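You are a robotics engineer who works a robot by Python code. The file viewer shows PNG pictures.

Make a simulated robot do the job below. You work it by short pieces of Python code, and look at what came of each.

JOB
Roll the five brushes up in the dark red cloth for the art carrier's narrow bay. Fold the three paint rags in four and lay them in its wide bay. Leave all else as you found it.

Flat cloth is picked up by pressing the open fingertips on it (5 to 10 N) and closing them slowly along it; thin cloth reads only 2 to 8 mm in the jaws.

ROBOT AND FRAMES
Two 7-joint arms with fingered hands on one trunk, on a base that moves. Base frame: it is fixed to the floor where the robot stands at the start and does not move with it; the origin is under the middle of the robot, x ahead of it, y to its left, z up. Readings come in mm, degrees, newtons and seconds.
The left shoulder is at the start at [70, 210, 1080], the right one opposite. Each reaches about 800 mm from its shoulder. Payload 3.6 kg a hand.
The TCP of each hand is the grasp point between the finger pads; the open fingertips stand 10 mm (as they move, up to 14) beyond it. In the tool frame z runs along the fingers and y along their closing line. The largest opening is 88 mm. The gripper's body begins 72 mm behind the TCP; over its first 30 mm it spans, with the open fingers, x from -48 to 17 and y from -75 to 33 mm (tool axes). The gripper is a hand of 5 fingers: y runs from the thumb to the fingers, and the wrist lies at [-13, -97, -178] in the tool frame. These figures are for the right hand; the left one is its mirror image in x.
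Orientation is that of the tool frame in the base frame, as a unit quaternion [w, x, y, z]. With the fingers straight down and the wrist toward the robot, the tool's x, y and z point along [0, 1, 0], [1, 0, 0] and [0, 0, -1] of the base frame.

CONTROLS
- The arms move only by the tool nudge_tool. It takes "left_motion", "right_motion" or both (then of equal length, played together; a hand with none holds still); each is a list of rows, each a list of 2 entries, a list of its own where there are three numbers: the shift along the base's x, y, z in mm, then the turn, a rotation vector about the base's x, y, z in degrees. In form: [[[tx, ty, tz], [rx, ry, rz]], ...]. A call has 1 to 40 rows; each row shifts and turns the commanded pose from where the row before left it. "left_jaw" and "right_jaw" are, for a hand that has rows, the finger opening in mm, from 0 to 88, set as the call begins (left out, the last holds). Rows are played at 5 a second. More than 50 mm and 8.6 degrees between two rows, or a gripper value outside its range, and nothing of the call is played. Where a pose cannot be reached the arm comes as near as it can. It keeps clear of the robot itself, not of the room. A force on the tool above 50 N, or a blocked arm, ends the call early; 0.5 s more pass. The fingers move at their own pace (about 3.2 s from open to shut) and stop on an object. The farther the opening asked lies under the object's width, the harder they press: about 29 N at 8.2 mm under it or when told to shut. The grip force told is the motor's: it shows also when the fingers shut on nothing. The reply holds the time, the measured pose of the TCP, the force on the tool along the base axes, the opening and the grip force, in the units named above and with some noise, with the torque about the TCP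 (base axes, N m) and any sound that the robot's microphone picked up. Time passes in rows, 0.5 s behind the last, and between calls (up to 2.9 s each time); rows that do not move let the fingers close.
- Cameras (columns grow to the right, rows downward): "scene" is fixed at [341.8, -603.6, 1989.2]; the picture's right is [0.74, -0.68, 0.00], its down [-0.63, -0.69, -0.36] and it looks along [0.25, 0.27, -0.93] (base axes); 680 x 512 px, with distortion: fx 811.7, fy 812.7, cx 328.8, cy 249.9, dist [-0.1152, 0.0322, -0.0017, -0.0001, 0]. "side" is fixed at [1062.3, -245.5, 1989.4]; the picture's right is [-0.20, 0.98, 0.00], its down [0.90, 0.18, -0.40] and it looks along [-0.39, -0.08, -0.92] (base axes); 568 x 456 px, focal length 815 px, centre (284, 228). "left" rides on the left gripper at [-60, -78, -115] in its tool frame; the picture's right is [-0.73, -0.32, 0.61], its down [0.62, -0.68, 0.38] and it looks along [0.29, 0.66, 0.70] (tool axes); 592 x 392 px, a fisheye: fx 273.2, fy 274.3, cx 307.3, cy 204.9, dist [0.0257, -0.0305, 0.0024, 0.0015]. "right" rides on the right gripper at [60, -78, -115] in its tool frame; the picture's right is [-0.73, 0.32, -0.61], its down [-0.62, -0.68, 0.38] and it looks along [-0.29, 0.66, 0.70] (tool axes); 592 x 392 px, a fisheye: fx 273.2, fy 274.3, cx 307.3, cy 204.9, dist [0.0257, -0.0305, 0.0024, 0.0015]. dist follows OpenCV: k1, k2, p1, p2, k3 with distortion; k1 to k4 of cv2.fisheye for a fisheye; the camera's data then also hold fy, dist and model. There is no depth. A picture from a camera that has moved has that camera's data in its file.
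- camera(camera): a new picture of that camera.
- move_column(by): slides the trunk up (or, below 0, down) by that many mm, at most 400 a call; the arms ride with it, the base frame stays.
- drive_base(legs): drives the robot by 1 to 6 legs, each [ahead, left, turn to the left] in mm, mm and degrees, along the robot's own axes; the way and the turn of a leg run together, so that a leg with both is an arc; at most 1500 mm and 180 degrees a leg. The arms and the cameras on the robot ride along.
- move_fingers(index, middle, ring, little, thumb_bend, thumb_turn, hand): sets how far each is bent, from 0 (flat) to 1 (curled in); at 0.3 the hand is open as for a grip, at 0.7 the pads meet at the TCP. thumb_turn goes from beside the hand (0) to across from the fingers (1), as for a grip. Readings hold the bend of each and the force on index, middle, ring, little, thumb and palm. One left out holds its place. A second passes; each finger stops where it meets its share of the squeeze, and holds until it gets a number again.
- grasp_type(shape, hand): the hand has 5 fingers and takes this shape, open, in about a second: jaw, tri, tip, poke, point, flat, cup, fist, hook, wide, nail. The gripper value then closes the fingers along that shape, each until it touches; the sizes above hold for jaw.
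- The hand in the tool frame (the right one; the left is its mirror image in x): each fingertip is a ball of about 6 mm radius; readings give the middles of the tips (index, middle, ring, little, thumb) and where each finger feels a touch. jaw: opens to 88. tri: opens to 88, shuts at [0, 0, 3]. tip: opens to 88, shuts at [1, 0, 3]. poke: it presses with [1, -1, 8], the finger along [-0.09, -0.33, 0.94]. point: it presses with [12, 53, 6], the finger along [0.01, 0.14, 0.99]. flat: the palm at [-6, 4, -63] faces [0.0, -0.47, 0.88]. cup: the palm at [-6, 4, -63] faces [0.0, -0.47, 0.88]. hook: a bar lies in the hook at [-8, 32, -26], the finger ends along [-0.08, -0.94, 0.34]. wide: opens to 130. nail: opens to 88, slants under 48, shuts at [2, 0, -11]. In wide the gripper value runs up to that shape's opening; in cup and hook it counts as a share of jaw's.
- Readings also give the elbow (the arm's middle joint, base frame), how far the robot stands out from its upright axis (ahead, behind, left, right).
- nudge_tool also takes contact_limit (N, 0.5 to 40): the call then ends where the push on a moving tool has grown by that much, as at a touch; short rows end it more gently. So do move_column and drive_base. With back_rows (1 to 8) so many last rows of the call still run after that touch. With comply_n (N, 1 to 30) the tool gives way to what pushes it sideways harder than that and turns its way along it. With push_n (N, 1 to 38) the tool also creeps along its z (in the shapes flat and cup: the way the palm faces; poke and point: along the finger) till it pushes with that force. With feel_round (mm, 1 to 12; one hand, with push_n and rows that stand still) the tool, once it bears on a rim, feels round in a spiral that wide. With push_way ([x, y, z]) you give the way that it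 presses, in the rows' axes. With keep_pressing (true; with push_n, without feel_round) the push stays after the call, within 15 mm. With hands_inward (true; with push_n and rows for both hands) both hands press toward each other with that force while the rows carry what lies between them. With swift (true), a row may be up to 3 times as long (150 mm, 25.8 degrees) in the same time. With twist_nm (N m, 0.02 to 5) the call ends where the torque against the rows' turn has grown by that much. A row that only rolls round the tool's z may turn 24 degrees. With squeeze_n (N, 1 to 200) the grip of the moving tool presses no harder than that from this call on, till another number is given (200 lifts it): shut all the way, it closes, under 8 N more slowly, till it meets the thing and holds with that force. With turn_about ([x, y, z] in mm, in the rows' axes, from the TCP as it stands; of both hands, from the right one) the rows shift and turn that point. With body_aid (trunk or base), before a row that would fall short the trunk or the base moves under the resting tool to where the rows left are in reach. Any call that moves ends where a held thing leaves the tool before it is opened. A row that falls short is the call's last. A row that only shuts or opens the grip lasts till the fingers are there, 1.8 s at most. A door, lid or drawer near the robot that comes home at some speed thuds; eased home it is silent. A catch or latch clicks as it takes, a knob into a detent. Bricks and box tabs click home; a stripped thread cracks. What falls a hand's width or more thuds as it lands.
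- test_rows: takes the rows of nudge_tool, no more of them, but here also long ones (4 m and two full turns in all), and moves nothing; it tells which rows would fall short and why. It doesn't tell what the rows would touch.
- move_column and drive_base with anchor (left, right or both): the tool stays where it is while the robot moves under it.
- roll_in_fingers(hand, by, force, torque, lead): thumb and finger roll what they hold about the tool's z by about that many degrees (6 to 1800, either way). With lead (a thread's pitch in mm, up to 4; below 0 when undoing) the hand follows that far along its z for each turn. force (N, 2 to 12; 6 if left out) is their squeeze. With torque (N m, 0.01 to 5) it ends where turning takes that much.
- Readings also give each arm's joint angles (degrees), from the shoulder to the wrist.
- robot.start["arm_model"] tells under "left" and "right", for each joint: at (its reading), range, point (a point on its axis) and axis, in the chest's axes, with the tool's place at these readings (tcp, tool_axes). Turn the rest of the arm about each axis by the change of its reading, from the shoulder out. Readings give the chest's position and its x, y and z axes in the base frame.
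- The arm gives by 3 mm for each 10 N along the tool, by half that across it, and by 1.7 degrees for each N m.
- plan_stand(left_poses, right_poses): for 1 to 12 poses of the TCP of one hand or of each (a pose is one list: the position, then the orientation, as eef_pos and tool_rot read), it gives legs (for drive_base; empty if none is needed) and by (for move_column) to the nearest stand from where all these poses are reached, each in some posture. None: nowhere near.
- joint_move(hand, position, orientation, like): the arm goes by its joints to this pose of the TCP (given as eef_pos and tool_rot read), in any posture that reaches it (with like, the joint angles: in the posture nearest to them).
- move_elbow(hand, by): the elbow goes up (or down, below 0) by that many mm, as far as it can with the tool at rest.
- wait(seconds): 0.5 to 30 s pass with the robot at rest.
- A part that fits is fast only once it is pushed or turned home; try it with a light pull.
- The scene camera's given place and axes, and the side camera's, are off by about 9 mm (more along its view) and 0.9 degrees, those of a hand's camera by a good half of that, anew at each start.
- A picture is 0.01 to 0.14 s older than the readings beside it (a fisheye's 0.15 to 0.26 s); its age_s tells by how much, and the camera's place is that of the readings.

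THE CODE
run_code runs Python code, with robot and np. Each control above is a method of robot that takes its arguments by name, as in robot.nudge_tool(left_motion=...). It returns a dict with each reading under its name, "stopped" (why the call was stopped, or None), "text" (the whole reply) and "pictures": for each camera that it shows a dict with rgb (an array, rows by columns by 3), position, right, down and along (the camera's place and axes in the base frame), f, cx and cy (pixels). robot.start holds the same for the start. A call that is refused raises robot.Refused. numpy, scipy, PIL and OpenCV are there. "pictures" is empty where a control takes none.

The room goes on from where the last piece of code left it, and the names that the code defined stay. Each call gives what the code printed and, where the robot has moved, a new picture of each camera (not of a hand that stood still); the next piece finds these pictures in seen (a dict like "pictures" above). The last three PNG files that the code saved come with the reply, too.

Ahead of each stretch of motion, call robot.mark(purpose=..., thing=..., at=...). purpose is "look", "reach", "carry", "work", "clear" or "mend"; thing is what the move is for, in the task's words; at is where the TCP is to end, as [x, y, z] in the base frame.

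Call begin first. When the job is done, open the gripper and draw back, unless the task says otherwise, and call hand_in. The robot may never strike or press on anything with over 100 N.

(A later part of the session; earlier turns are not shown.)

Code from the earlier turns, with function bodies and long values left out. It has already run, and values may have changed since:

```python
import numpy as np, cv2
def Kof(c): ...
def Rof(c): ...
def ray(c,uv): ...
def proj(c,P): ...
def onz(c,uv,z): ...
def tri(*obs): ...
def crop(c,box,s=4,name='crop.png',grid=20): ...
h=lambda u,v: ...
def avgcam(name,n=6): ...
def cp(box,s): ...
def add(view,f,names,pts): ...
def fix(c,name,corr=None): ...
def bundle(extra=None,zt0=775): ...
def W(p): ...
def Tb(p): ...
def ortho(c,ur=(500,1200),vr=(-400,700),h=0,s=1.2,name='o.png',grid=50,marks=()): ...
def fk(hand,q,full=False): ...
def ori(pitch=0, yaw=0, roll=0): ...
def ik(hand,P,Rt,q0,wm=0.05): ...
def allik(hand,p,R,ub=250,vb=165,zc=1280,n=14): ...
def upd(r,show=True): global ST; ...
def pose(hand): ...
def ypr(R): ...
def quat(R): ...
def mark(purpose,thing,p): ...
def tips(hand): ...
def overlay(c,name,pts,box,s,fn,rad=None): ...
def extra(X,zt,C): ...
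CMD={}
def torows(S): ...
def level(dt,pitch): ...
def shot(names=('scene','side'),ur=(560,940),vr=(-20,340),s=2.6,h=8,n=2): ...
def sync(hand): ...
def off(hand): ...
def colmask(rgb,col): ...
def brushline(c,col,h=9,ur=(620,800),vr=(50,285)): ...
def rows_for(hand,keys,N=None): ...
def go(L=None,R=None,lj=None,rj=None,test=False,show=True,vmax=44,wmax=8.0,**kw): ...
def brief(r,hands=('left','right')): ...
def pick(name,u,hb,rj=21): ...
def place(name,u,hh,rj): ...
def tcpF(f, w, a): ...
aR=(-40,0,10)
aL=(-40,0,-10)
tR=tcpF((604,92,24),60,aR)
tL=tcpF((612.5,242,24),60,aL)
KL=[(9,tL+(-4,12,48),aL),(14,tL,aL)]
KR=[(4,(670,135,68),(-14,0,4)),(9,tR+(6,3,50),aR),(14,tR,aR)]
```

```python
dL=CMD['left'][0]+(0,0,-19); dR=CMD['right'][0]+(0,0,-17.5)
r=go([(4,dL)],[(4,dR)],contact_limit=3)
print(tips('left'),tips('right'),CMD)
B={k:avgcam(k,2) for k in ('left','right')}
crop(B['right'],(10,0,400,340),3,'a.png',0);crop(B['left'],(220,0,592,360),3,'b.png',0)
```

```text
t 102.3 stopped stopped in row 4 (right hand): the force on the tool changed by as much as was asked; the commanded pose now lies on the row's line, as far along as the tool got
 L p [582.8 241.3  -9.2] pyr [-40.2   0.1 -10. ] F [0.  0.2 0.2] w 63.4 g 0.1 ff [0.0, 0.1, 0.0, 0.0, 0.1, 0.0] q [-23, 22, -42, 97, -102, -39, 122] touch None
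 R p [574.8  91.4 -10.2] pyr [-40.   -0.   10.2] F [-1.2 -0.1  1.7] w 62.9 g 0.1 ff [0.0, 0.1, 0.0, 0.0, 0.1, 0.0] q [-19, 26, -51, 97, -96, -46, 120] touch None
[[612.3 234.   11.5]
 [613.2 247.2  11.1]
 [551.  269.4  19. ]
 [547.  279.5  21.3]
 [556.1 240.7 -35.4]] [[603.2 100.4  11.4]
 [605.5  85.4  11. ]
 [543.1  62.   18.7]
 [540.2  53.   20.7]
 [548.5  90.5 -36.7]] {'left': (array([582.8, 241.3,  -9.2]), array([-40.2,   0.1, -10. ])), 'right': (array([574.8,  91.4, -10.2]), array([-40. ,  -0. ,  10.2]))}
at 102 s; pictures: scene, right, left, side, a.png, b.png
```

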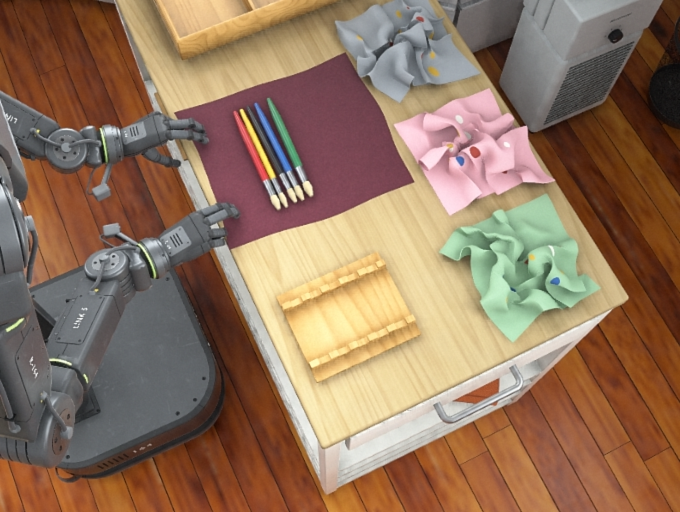

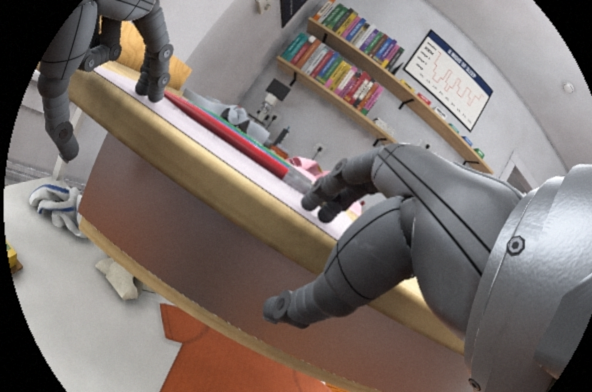

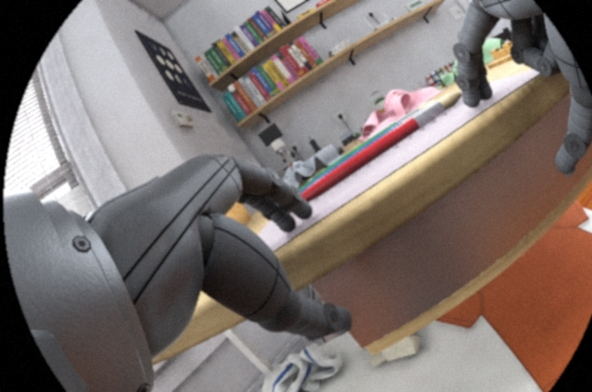

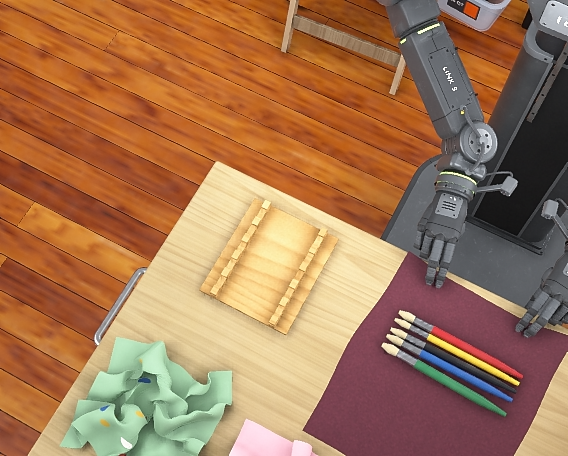

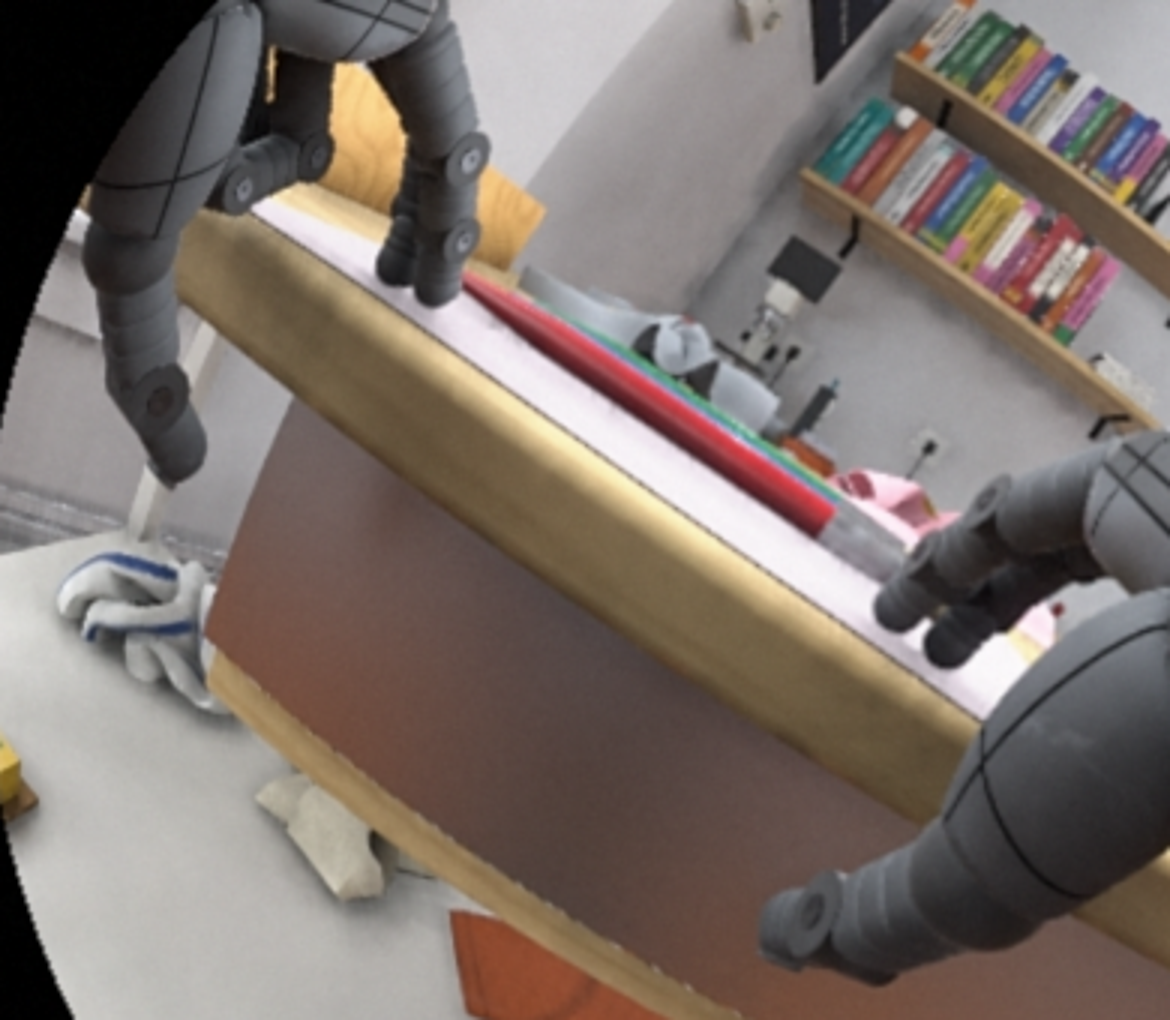

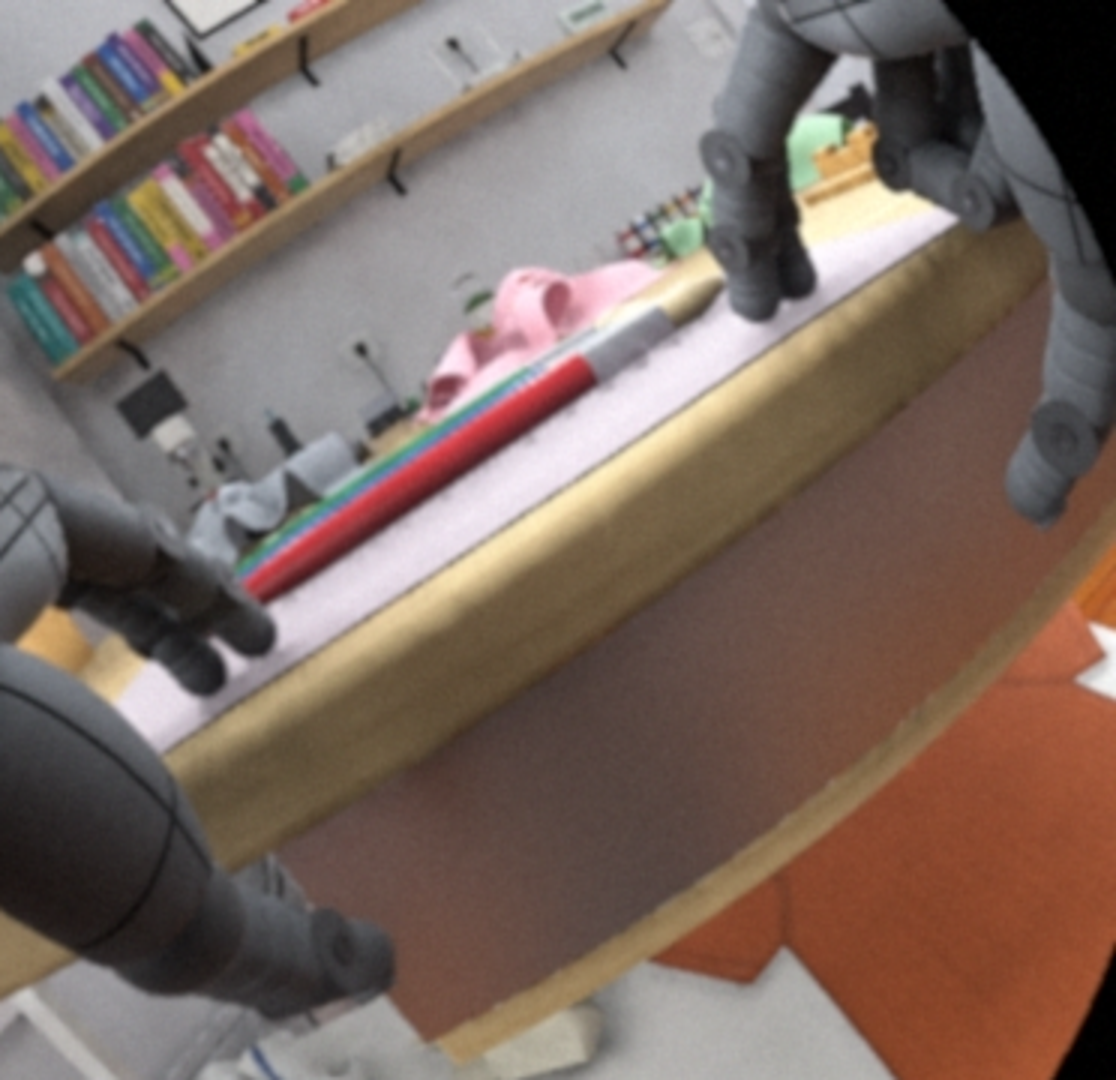

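```python
mark('work','the dark red cloth',CMD['right'][0]+(-21,0,-1.6))
pL=CMD['left'][0].copy();pR=CMD['right'][0].copy()
r=go([(2,pL+(0,0,-2.4)),(10,pL+(-29,0,-2.4))],[(2,pR+(0,0,-1.6)),(10,pR+(-21,0,-1.6))])
print(tips('left')[[0,1,4]],tips('right')[[0,1,4]])
B=shot(ur=(530,910),h=4)
```

```text
t 104.9 stopped None
 L p [553.3 241.9 -10.6] pyr [-40.3  -0.1  -9.9] F [ 2.1 -0.4  4.6] w 63.8 g 0.1 ff [0.0, 0.0, 0.1, 0.1, 0.0, 0.0] q [-26, 23, -45, 98, -105, -43, 124] touch None
 R p [553.8  91.2 -10.4] pyr [-40.2   0.   10.2] F [ 0.1 -0.2  4.4] w 62.9 g 0.1 ff [0.0, 0.0, 0.0, 0.1, 0.0, 0.0] q [-21, 26, -52, 98, -99, -48, 122] touch None
[[582.7 234.5  10.2]
 [584.1 248.6  10.3]
 [526.7 241.3 -36.9]] [[582.1 100.3  11.3]
 [584.4  85.3  10.9]
 [527.6  90.3 -37. ]]
at 105 s; pictures: scene, right, left, side, a.png, b.png
```

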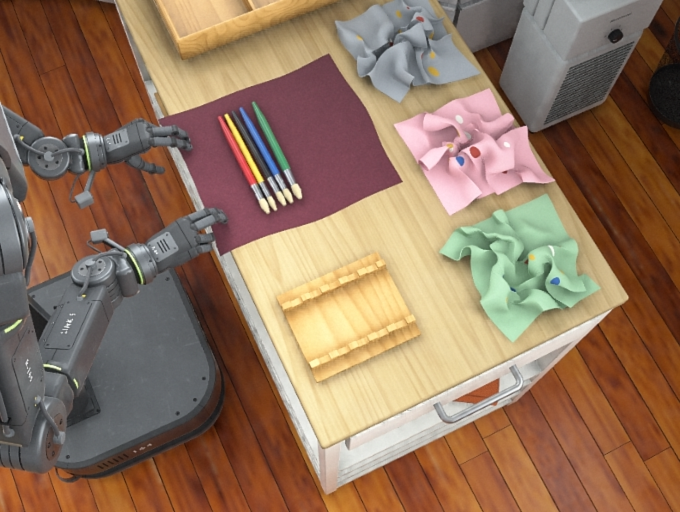

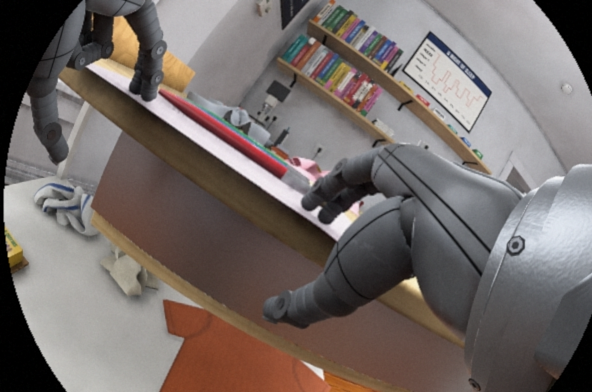

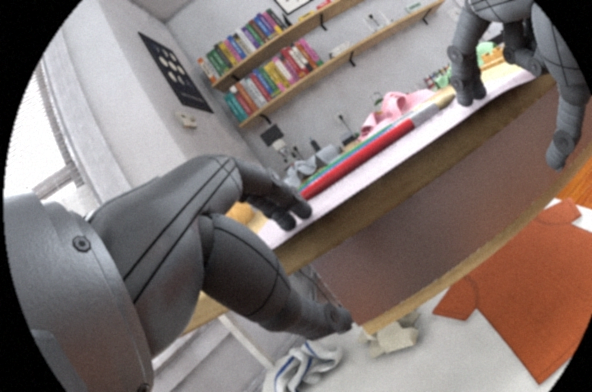

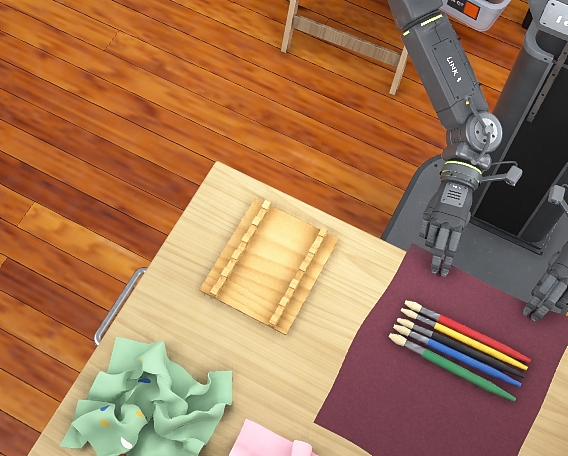

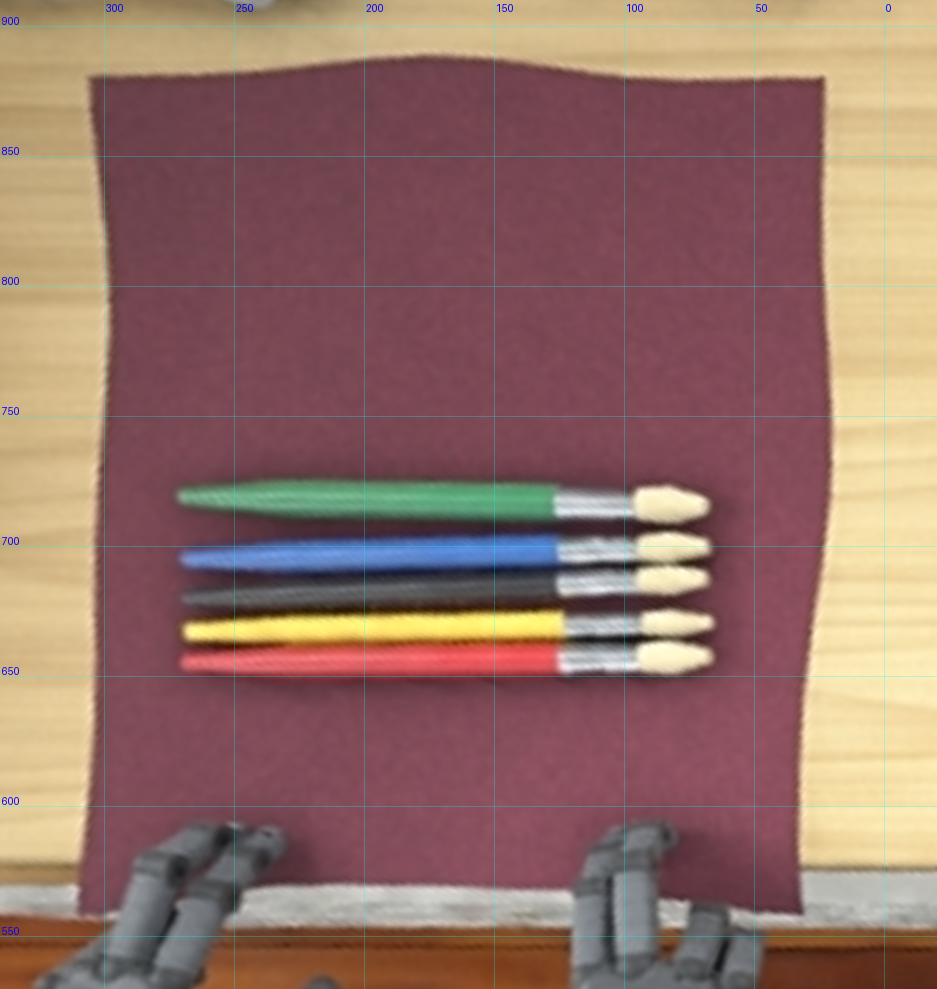

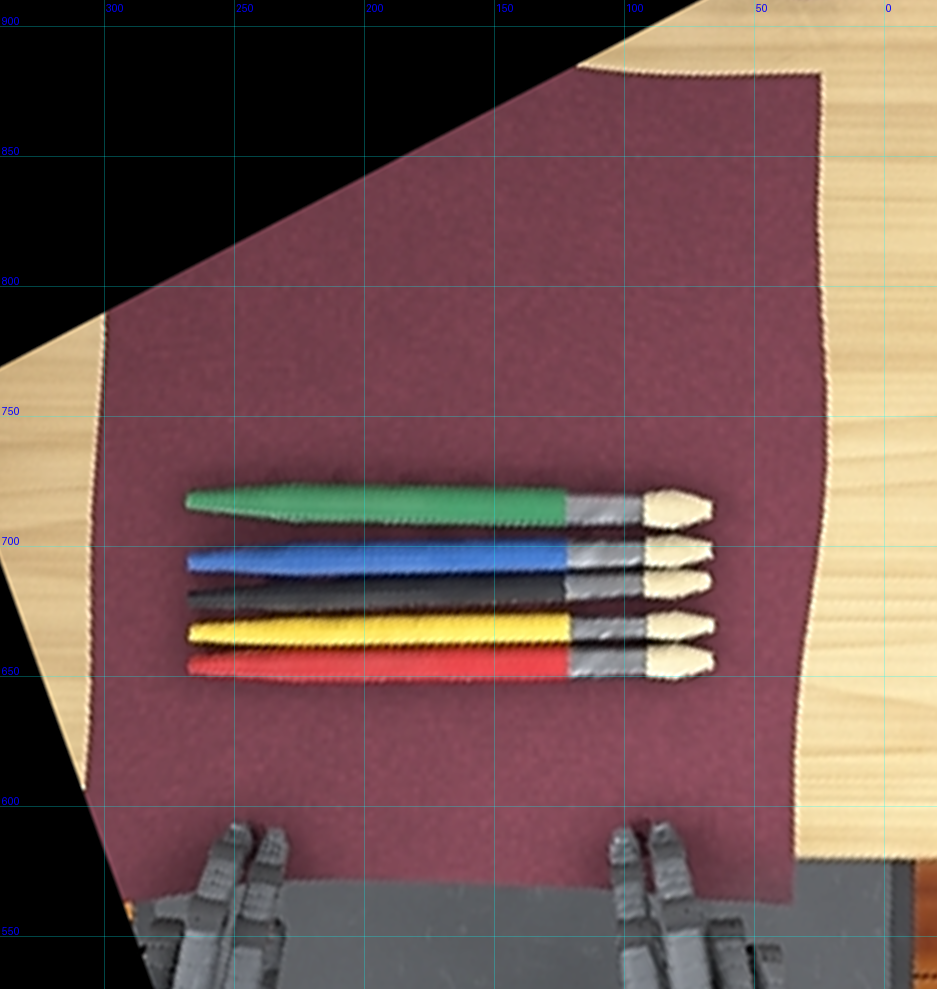

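```python
_rows_for=rows_for
LIN=[False]
def rows_for(hand,keys,N=None):
    if not LIN[0]: return _rows_for(hand,keys,N)
    p0,a0=CMD[hand]; ks=[0];V=[np.r_[p0,a0]]
    for k in keys:
        a=V[-1][3:] if len(k)<3 or k[2] is None else np.r_[np.atleast_1d(k[2]),0,0][:3]
        ks.append(k[0]);V.append(np.r_[V[-1][:3] if k[1] is None else k[1],a])
    V=np.array(V,float); N=N or int(round(ks[-1])); t=np.linspace(0,ks[-1],N+1)
    S=np.array([np.interp(t,ks,V[:,i]) for i in range(6)]).T
    return torows(S),S
def golin(*a,**k):
    LIN[0]=True
    try: return go(*a,**k)
    finally: LIN[0]=False
pL=CMD['left'][0].copy();pR=CMD['right'][0].copy()
d1=np.array([2.,0,3.2]); d=np.array([13.7,0,21.])
mark('reach','the near edge of the dark red cloth',pR+d)
r=golin([(1,pL+d1),(11,pL+d),(13,None)],[(1,pR+d1),(11,pR+d),(13,None)],lj=0,rj=0,squeeze_n=12)
print(tips('left')[[0,1,4]],tips('right')[[0,1,4]],r['left_fingertips'],r['right_fingertips'])
B={k:avgcam(k,2) for k in ('left','right')}
crop(B['right'],(10,0,400,340),3,'a.png',0);crop(B['left'],(220,0,592,360),3,'b.png',0)
```

```text
t 108.2 stopped None
 L p [566.2 242.5   8.7] pyr [-40.  -0. -10.] F [ 0.4 -0.8 -0.3] w 14.9 g 0.1 ff [0.0, 0.0, 0.0, 0.0, 0.0, 0.1] q [-27, 24, -42, 103, -100, -39, 118] touch None
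 R p [566.6  91.5   9.4] pyr [-39.9  -0.1  10.3] F [-2.1 -0.3  0.4] w 10.8 g 0.1 ff [0.0, 0.0, 0.0, 0.0, 0.0, 0.0] q [-22, 27, -50, 102, -94, -46, 116] touch None
[[566.4 234.8   6.8]
 [597.1 249.2  29.4]
 [561.6 241.6   0.6]] [[568.1 100.2   8.3]
 [597.3  85.5  30.5]
 [562.2  90.5   0.8]] [[-7.3, -1.0, 2.9], [7.3, 37.0, 2.8], [20.4, -6.1, -46.3], [29.6, -7.7, -52.3], [-0.4, -8.7, 3.4]] [[8.2, 0.4, 3.3], [-6.5, 37.1, 2.4], [-21.4, -5.7, -47.0], [-29.7, -6.7, -52.0], [-1.7, -8.9, 3.5]]
at 109 s; pictures: scene, right, left, side, a.png, b.png
```

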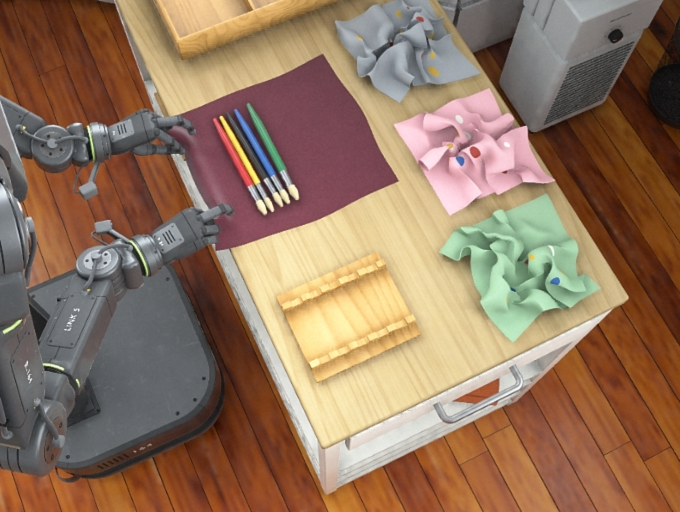

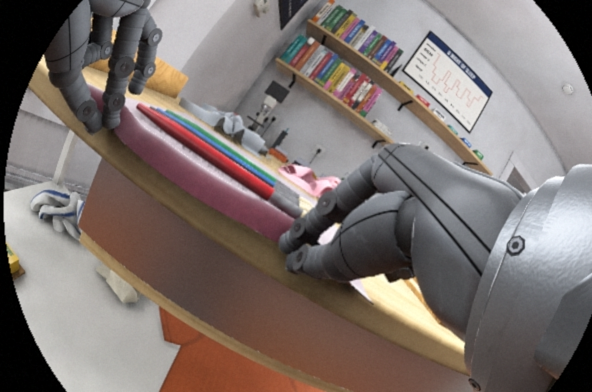

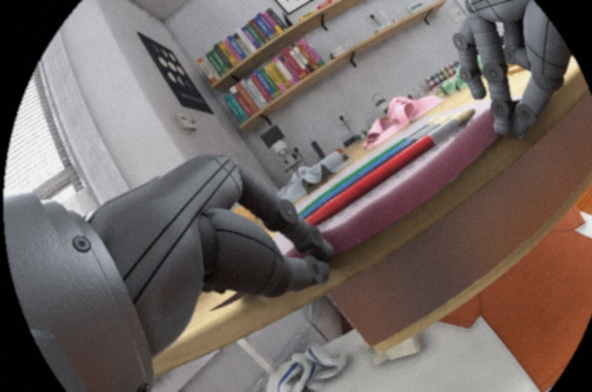

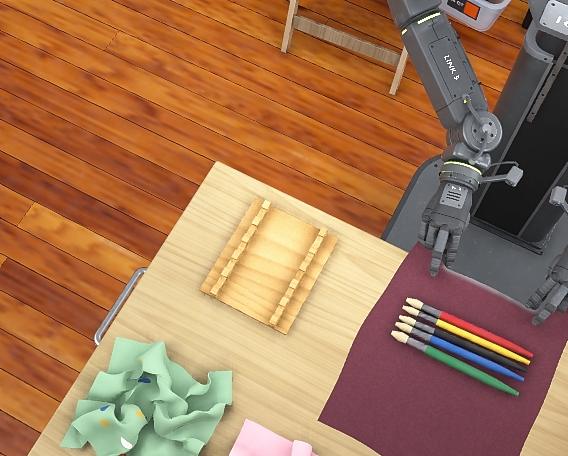

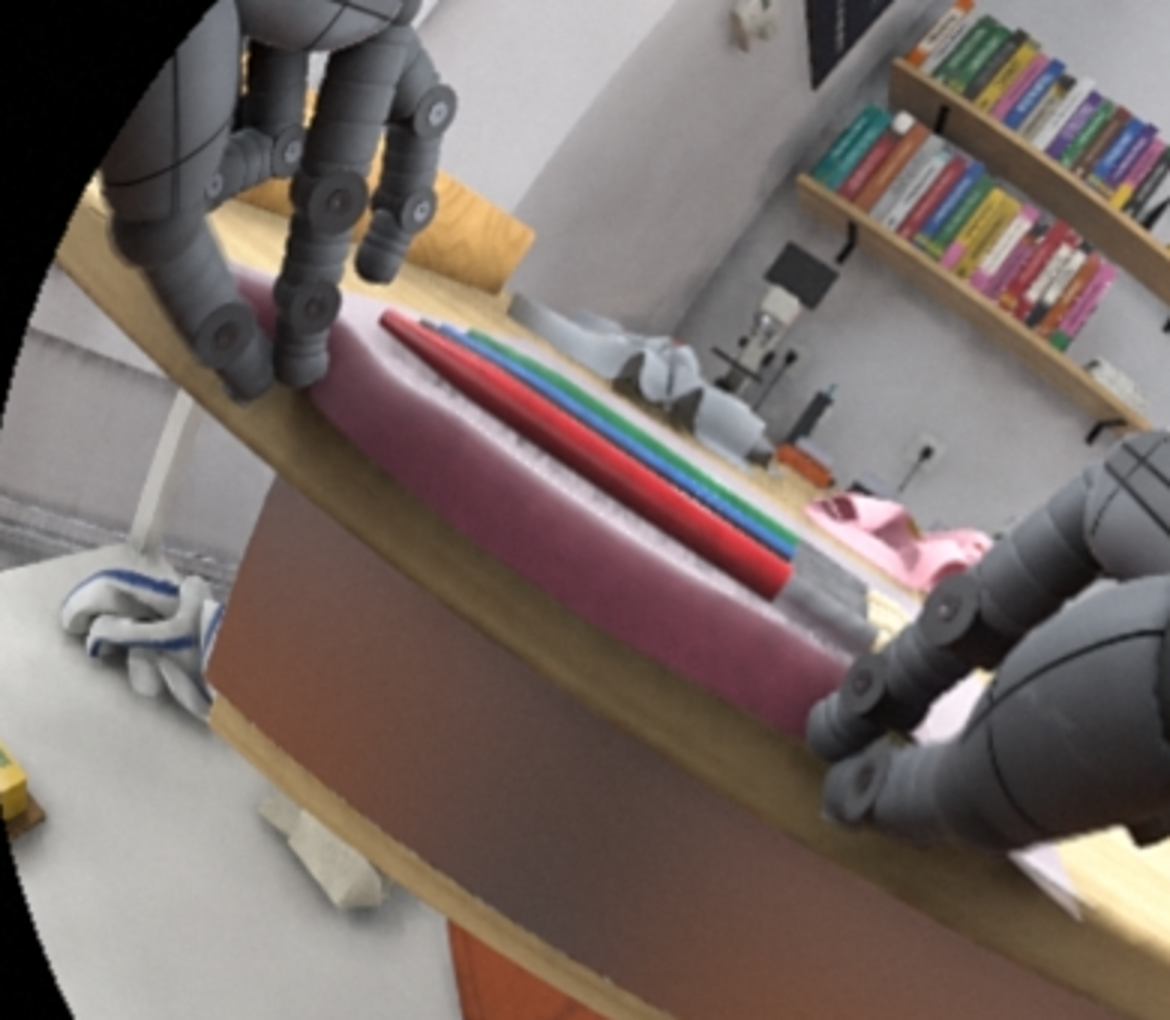

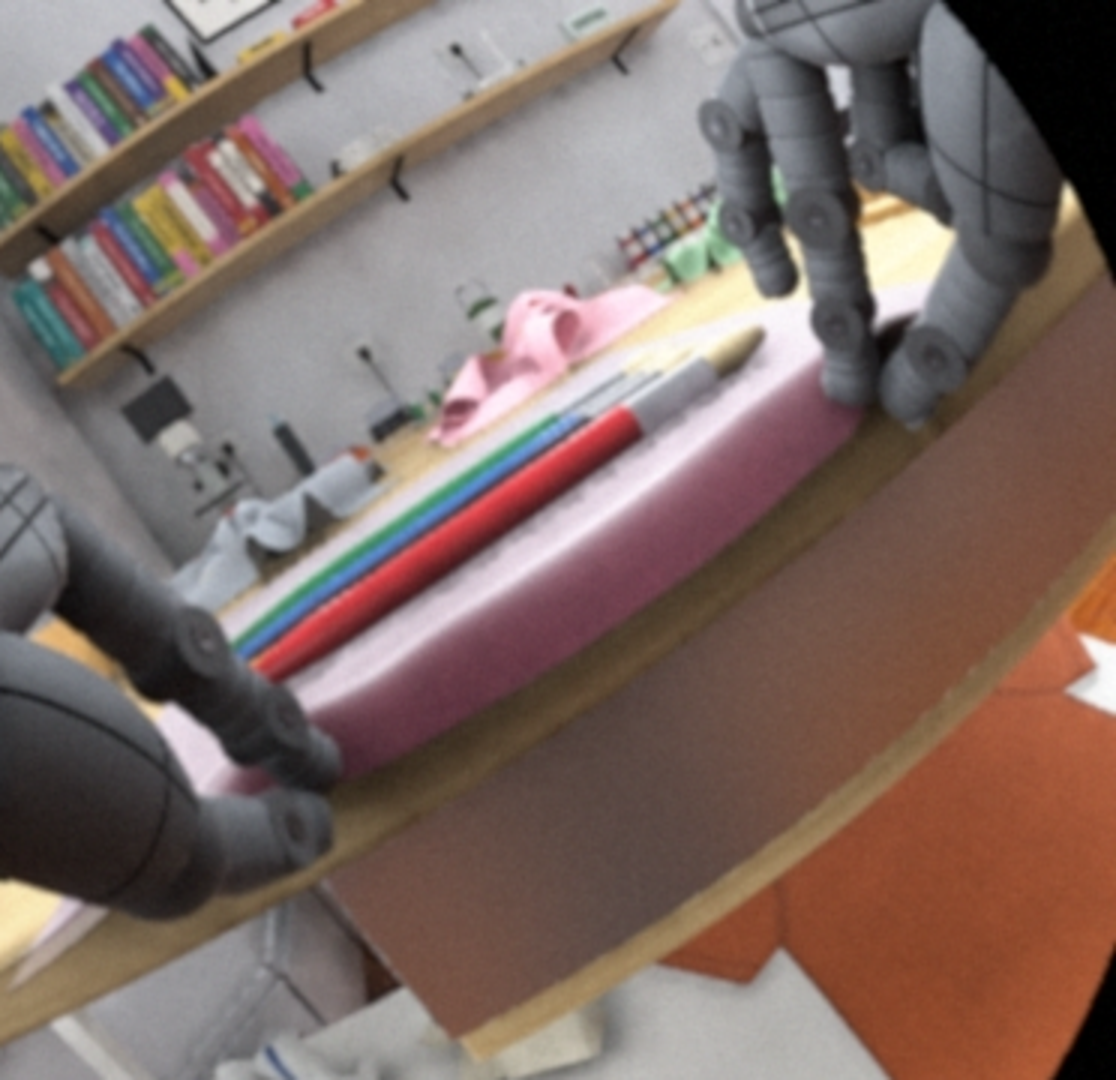

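```python
r=robot.camera(camera='left'); upd(r); print(r['left_fingertips'],r['right_fingertips'],r['left_bend'],r['right_bend'])
B={k:avgcam(k,5) for k in ('left','right','side')}
def enh(c,g=0.6):
    c=dict(c); c['rgb']=(255*(c['rgb']/255.)**g).astype(np.uint8); return c
crop(enh(B['right']),(50,60,170,180),9,'a.png',0);crop(enh(B['left']),(450,60,570,180),9,'b.png',0);crop(enh(B['side']),(380,210,568,360),6,'c.png',0)
```

```text
t None stopped None
 L p [566.2 242.5   8.7] pyr [-40.  -0. -10.] F [ 0.4 -0.8 -0.3] w 14.9 g 0.1 ff [0.0, 0.0, 0.0, 0.0, 0.0, 0.1] q [-27, 24, -42, 103, -100, -39, 118] touch None
 R p [566.6  91.5   9.4] pyr [-39.9  -0.1  10.3] F [-2.1 -0.3  0.4] w 10.8 g 0.1 ff [0.0, 0.0, 0.0, 0.0, 0.0, 0.0] q [-22, 27, -50, 102, -94, -46, 116] touch None
  ['taken']
Traceback (most recent call last):
  File "code37", line 2, in <module>
    r=robot.camera(camera='left'); upd(r); print(r['left_fingertips'],r['right_fingertips'],r['left_bend'],r['right_bend'])
                                                 ~^^^^^^^^^^^^^^^^^^^
KeyError: 'left_fingertips'
at 110 s; pictures: none, as the robot has not moved
```

```python
B={k:avgcam(k,5) for k in ('left','right','side')}
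def enh(c,g=0.6):
    c=dict(c); c['rgb']=(255*(c['rgb']/255.)**g).astype(np.uint8); return c
crop(enh(B['right']),(50,60,170,180),9,'a.png',0);crop(enh(B['left']),(450,60,570,180),9,'b.png',0);crop(enh(B['side']),(380,210,568,360),6,'c.png',0)
```

```text
at 110 s; pictures: a.png, b.png, c.png
```

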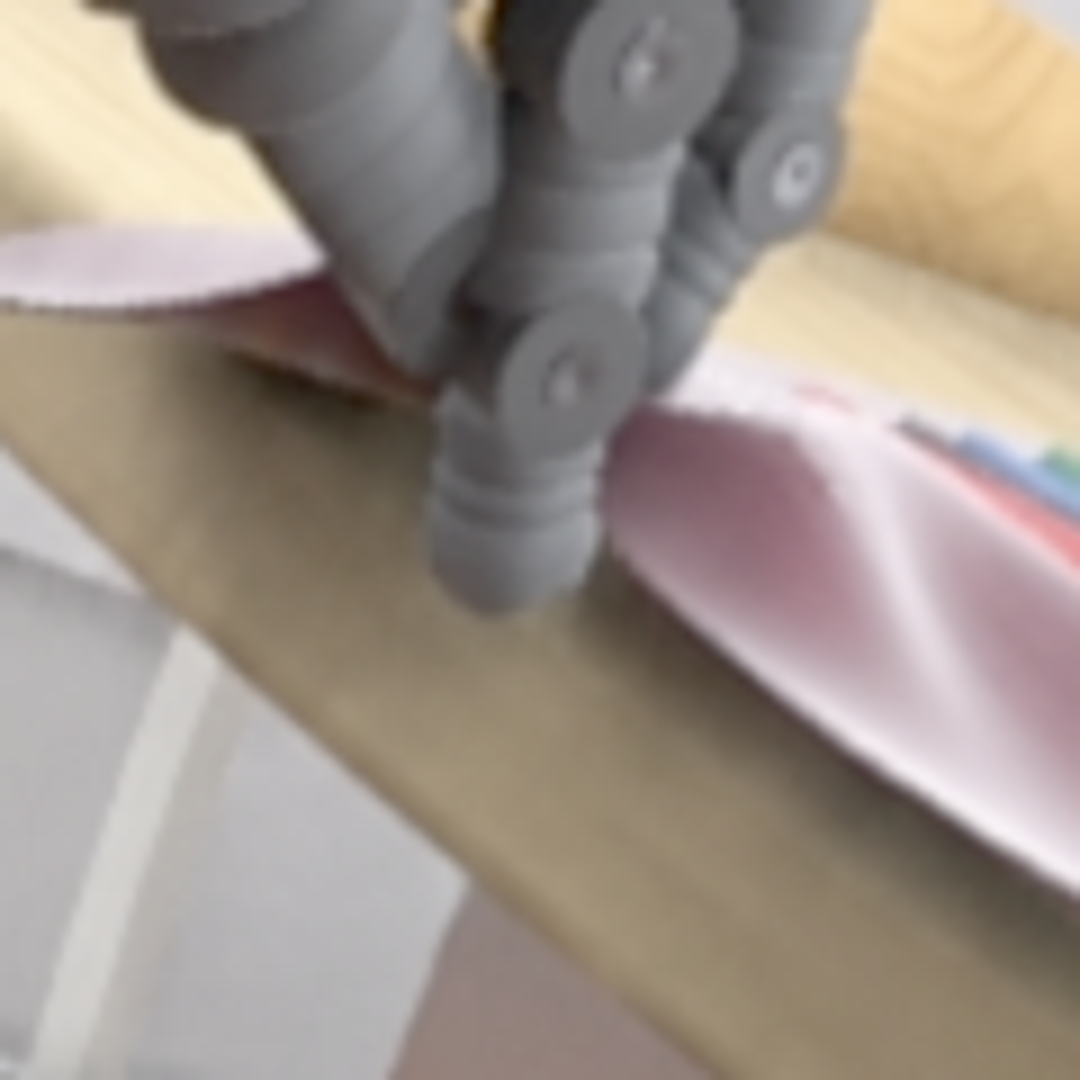

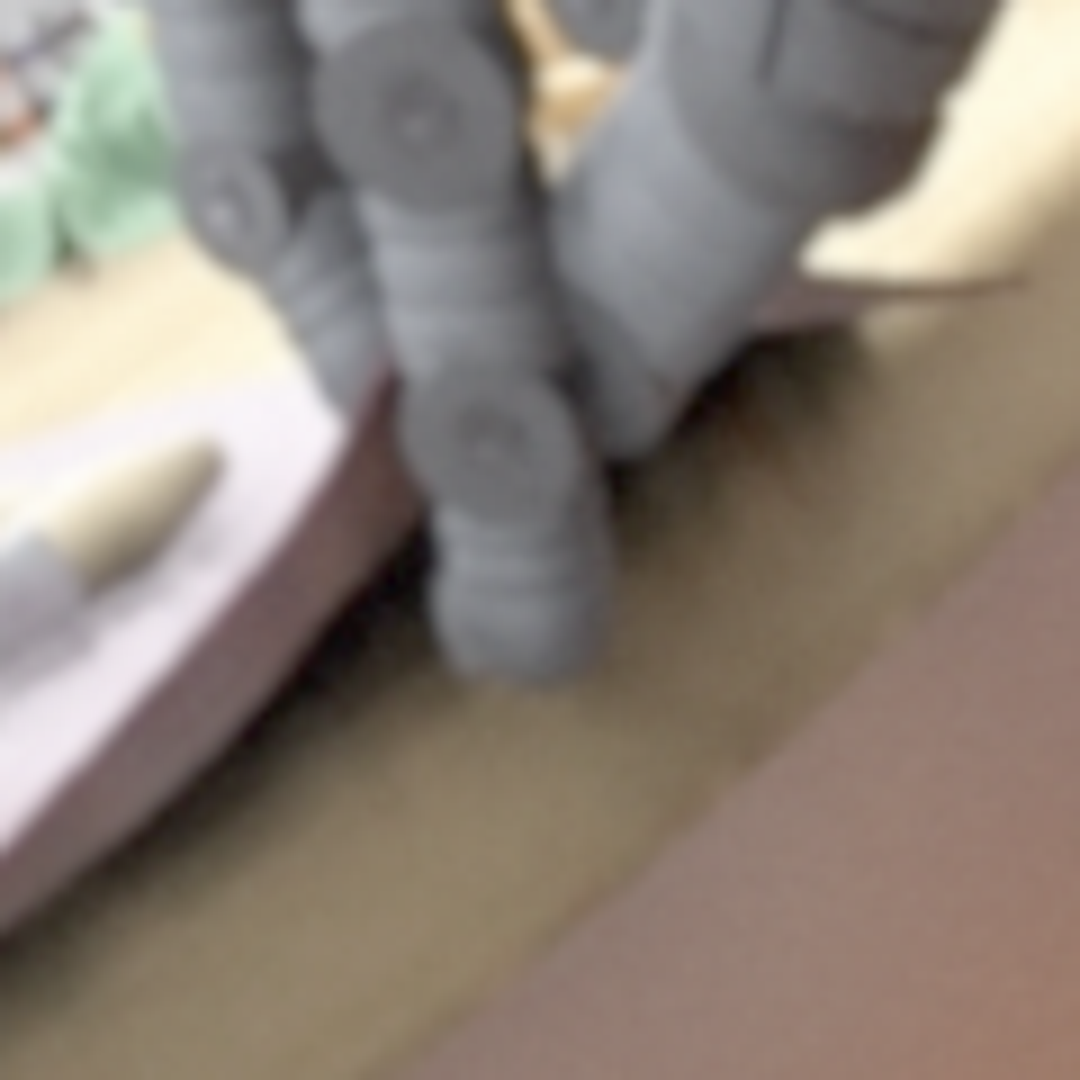

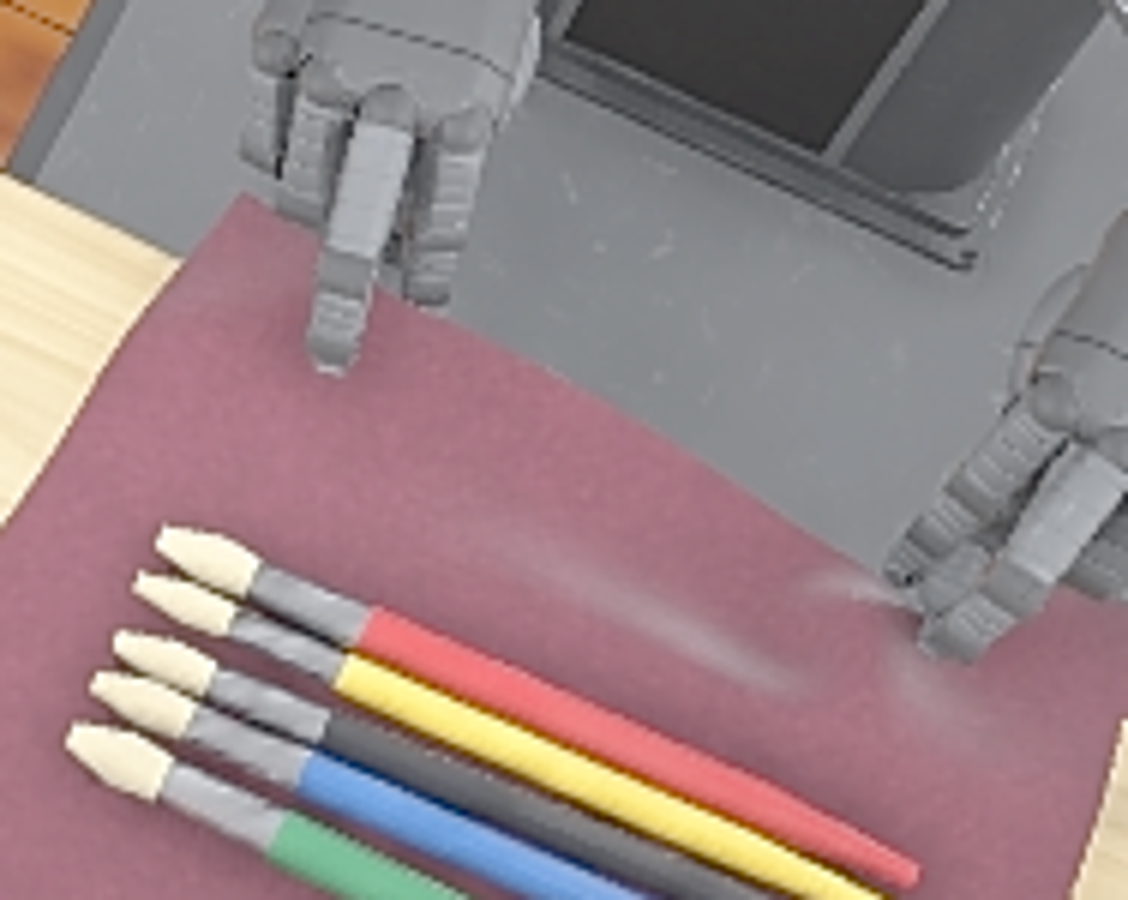

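```python
r=upd(robot.wait(seconds=0.5)); print(r['left_fingertips'],r['right_fingertips'],r['left_bend'],r['right_bend']); print(tips('left')[[0,1,4]],tips('right')[[0,1,4]])
B={k:avgcam(k,3) for k in ('left','right')}
overlay(enh(B['right']),'right',list(tips('left'))+list(tips('right')),(20,0,400,340),3,'a.png',[6]*10);overlay(enh(B['left']),'left',list(tips('left'))+list(tips('right')),(220,0,592,340),3,'b.png',[6]*10)
```

```text
t 110.8 stopped None
 L p [566.3 242.5   8.7] pyr [-40.  -0. -10.] F [ 0.7 -0.5 -0.5] w 0.0 g 12.4 ff [0.1, 0.0, 0.1, 0.0, 0.0, 0.0] q [-27, 24, -42, 103, -100, -39, 118] touch None
 R p [566.6  91.5   9.3] pyr [-39.9  -0.1  10.3] F [-2.2 -0.2  0.2] w 1.4 g 11.2 ff [0.0, 0.0, 0.1, 0.1, 0.0, 0.0] q [-22, 27, -50, 102, -94, -46, 116] touch None
[[-6.1, -0.9, 1.5], [7.6, 23.1, 1.9], [20.5, -3.9, -54.8], [30.8, -5.4, -59.6], [4.4, 9.8, -1.9]] [[7.9, -3.3, 2.1], [-6.8, 24.1, 2.1], [-21.1, -4.4, -55.0], [-31.1, -4.6, -58.9], [-3.7, 8.6, -0.3]] [0.71, 0.55, 1.0, 1.0, 0.7, 1.0] [0.72, 0.54, 1.0, 1.0, 0.7, 1.0]
[[565.9 236.2   7.8]
 [586.1 249.6  21.1]
 [573.1 247.1  15.8]] [[564.5  99.7   6.7]
 [587.2  85.2  22.2]
 [573.4  87.8  14.5]]
at 111 s; pictures: scene, left, side, a.png, b.png
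```

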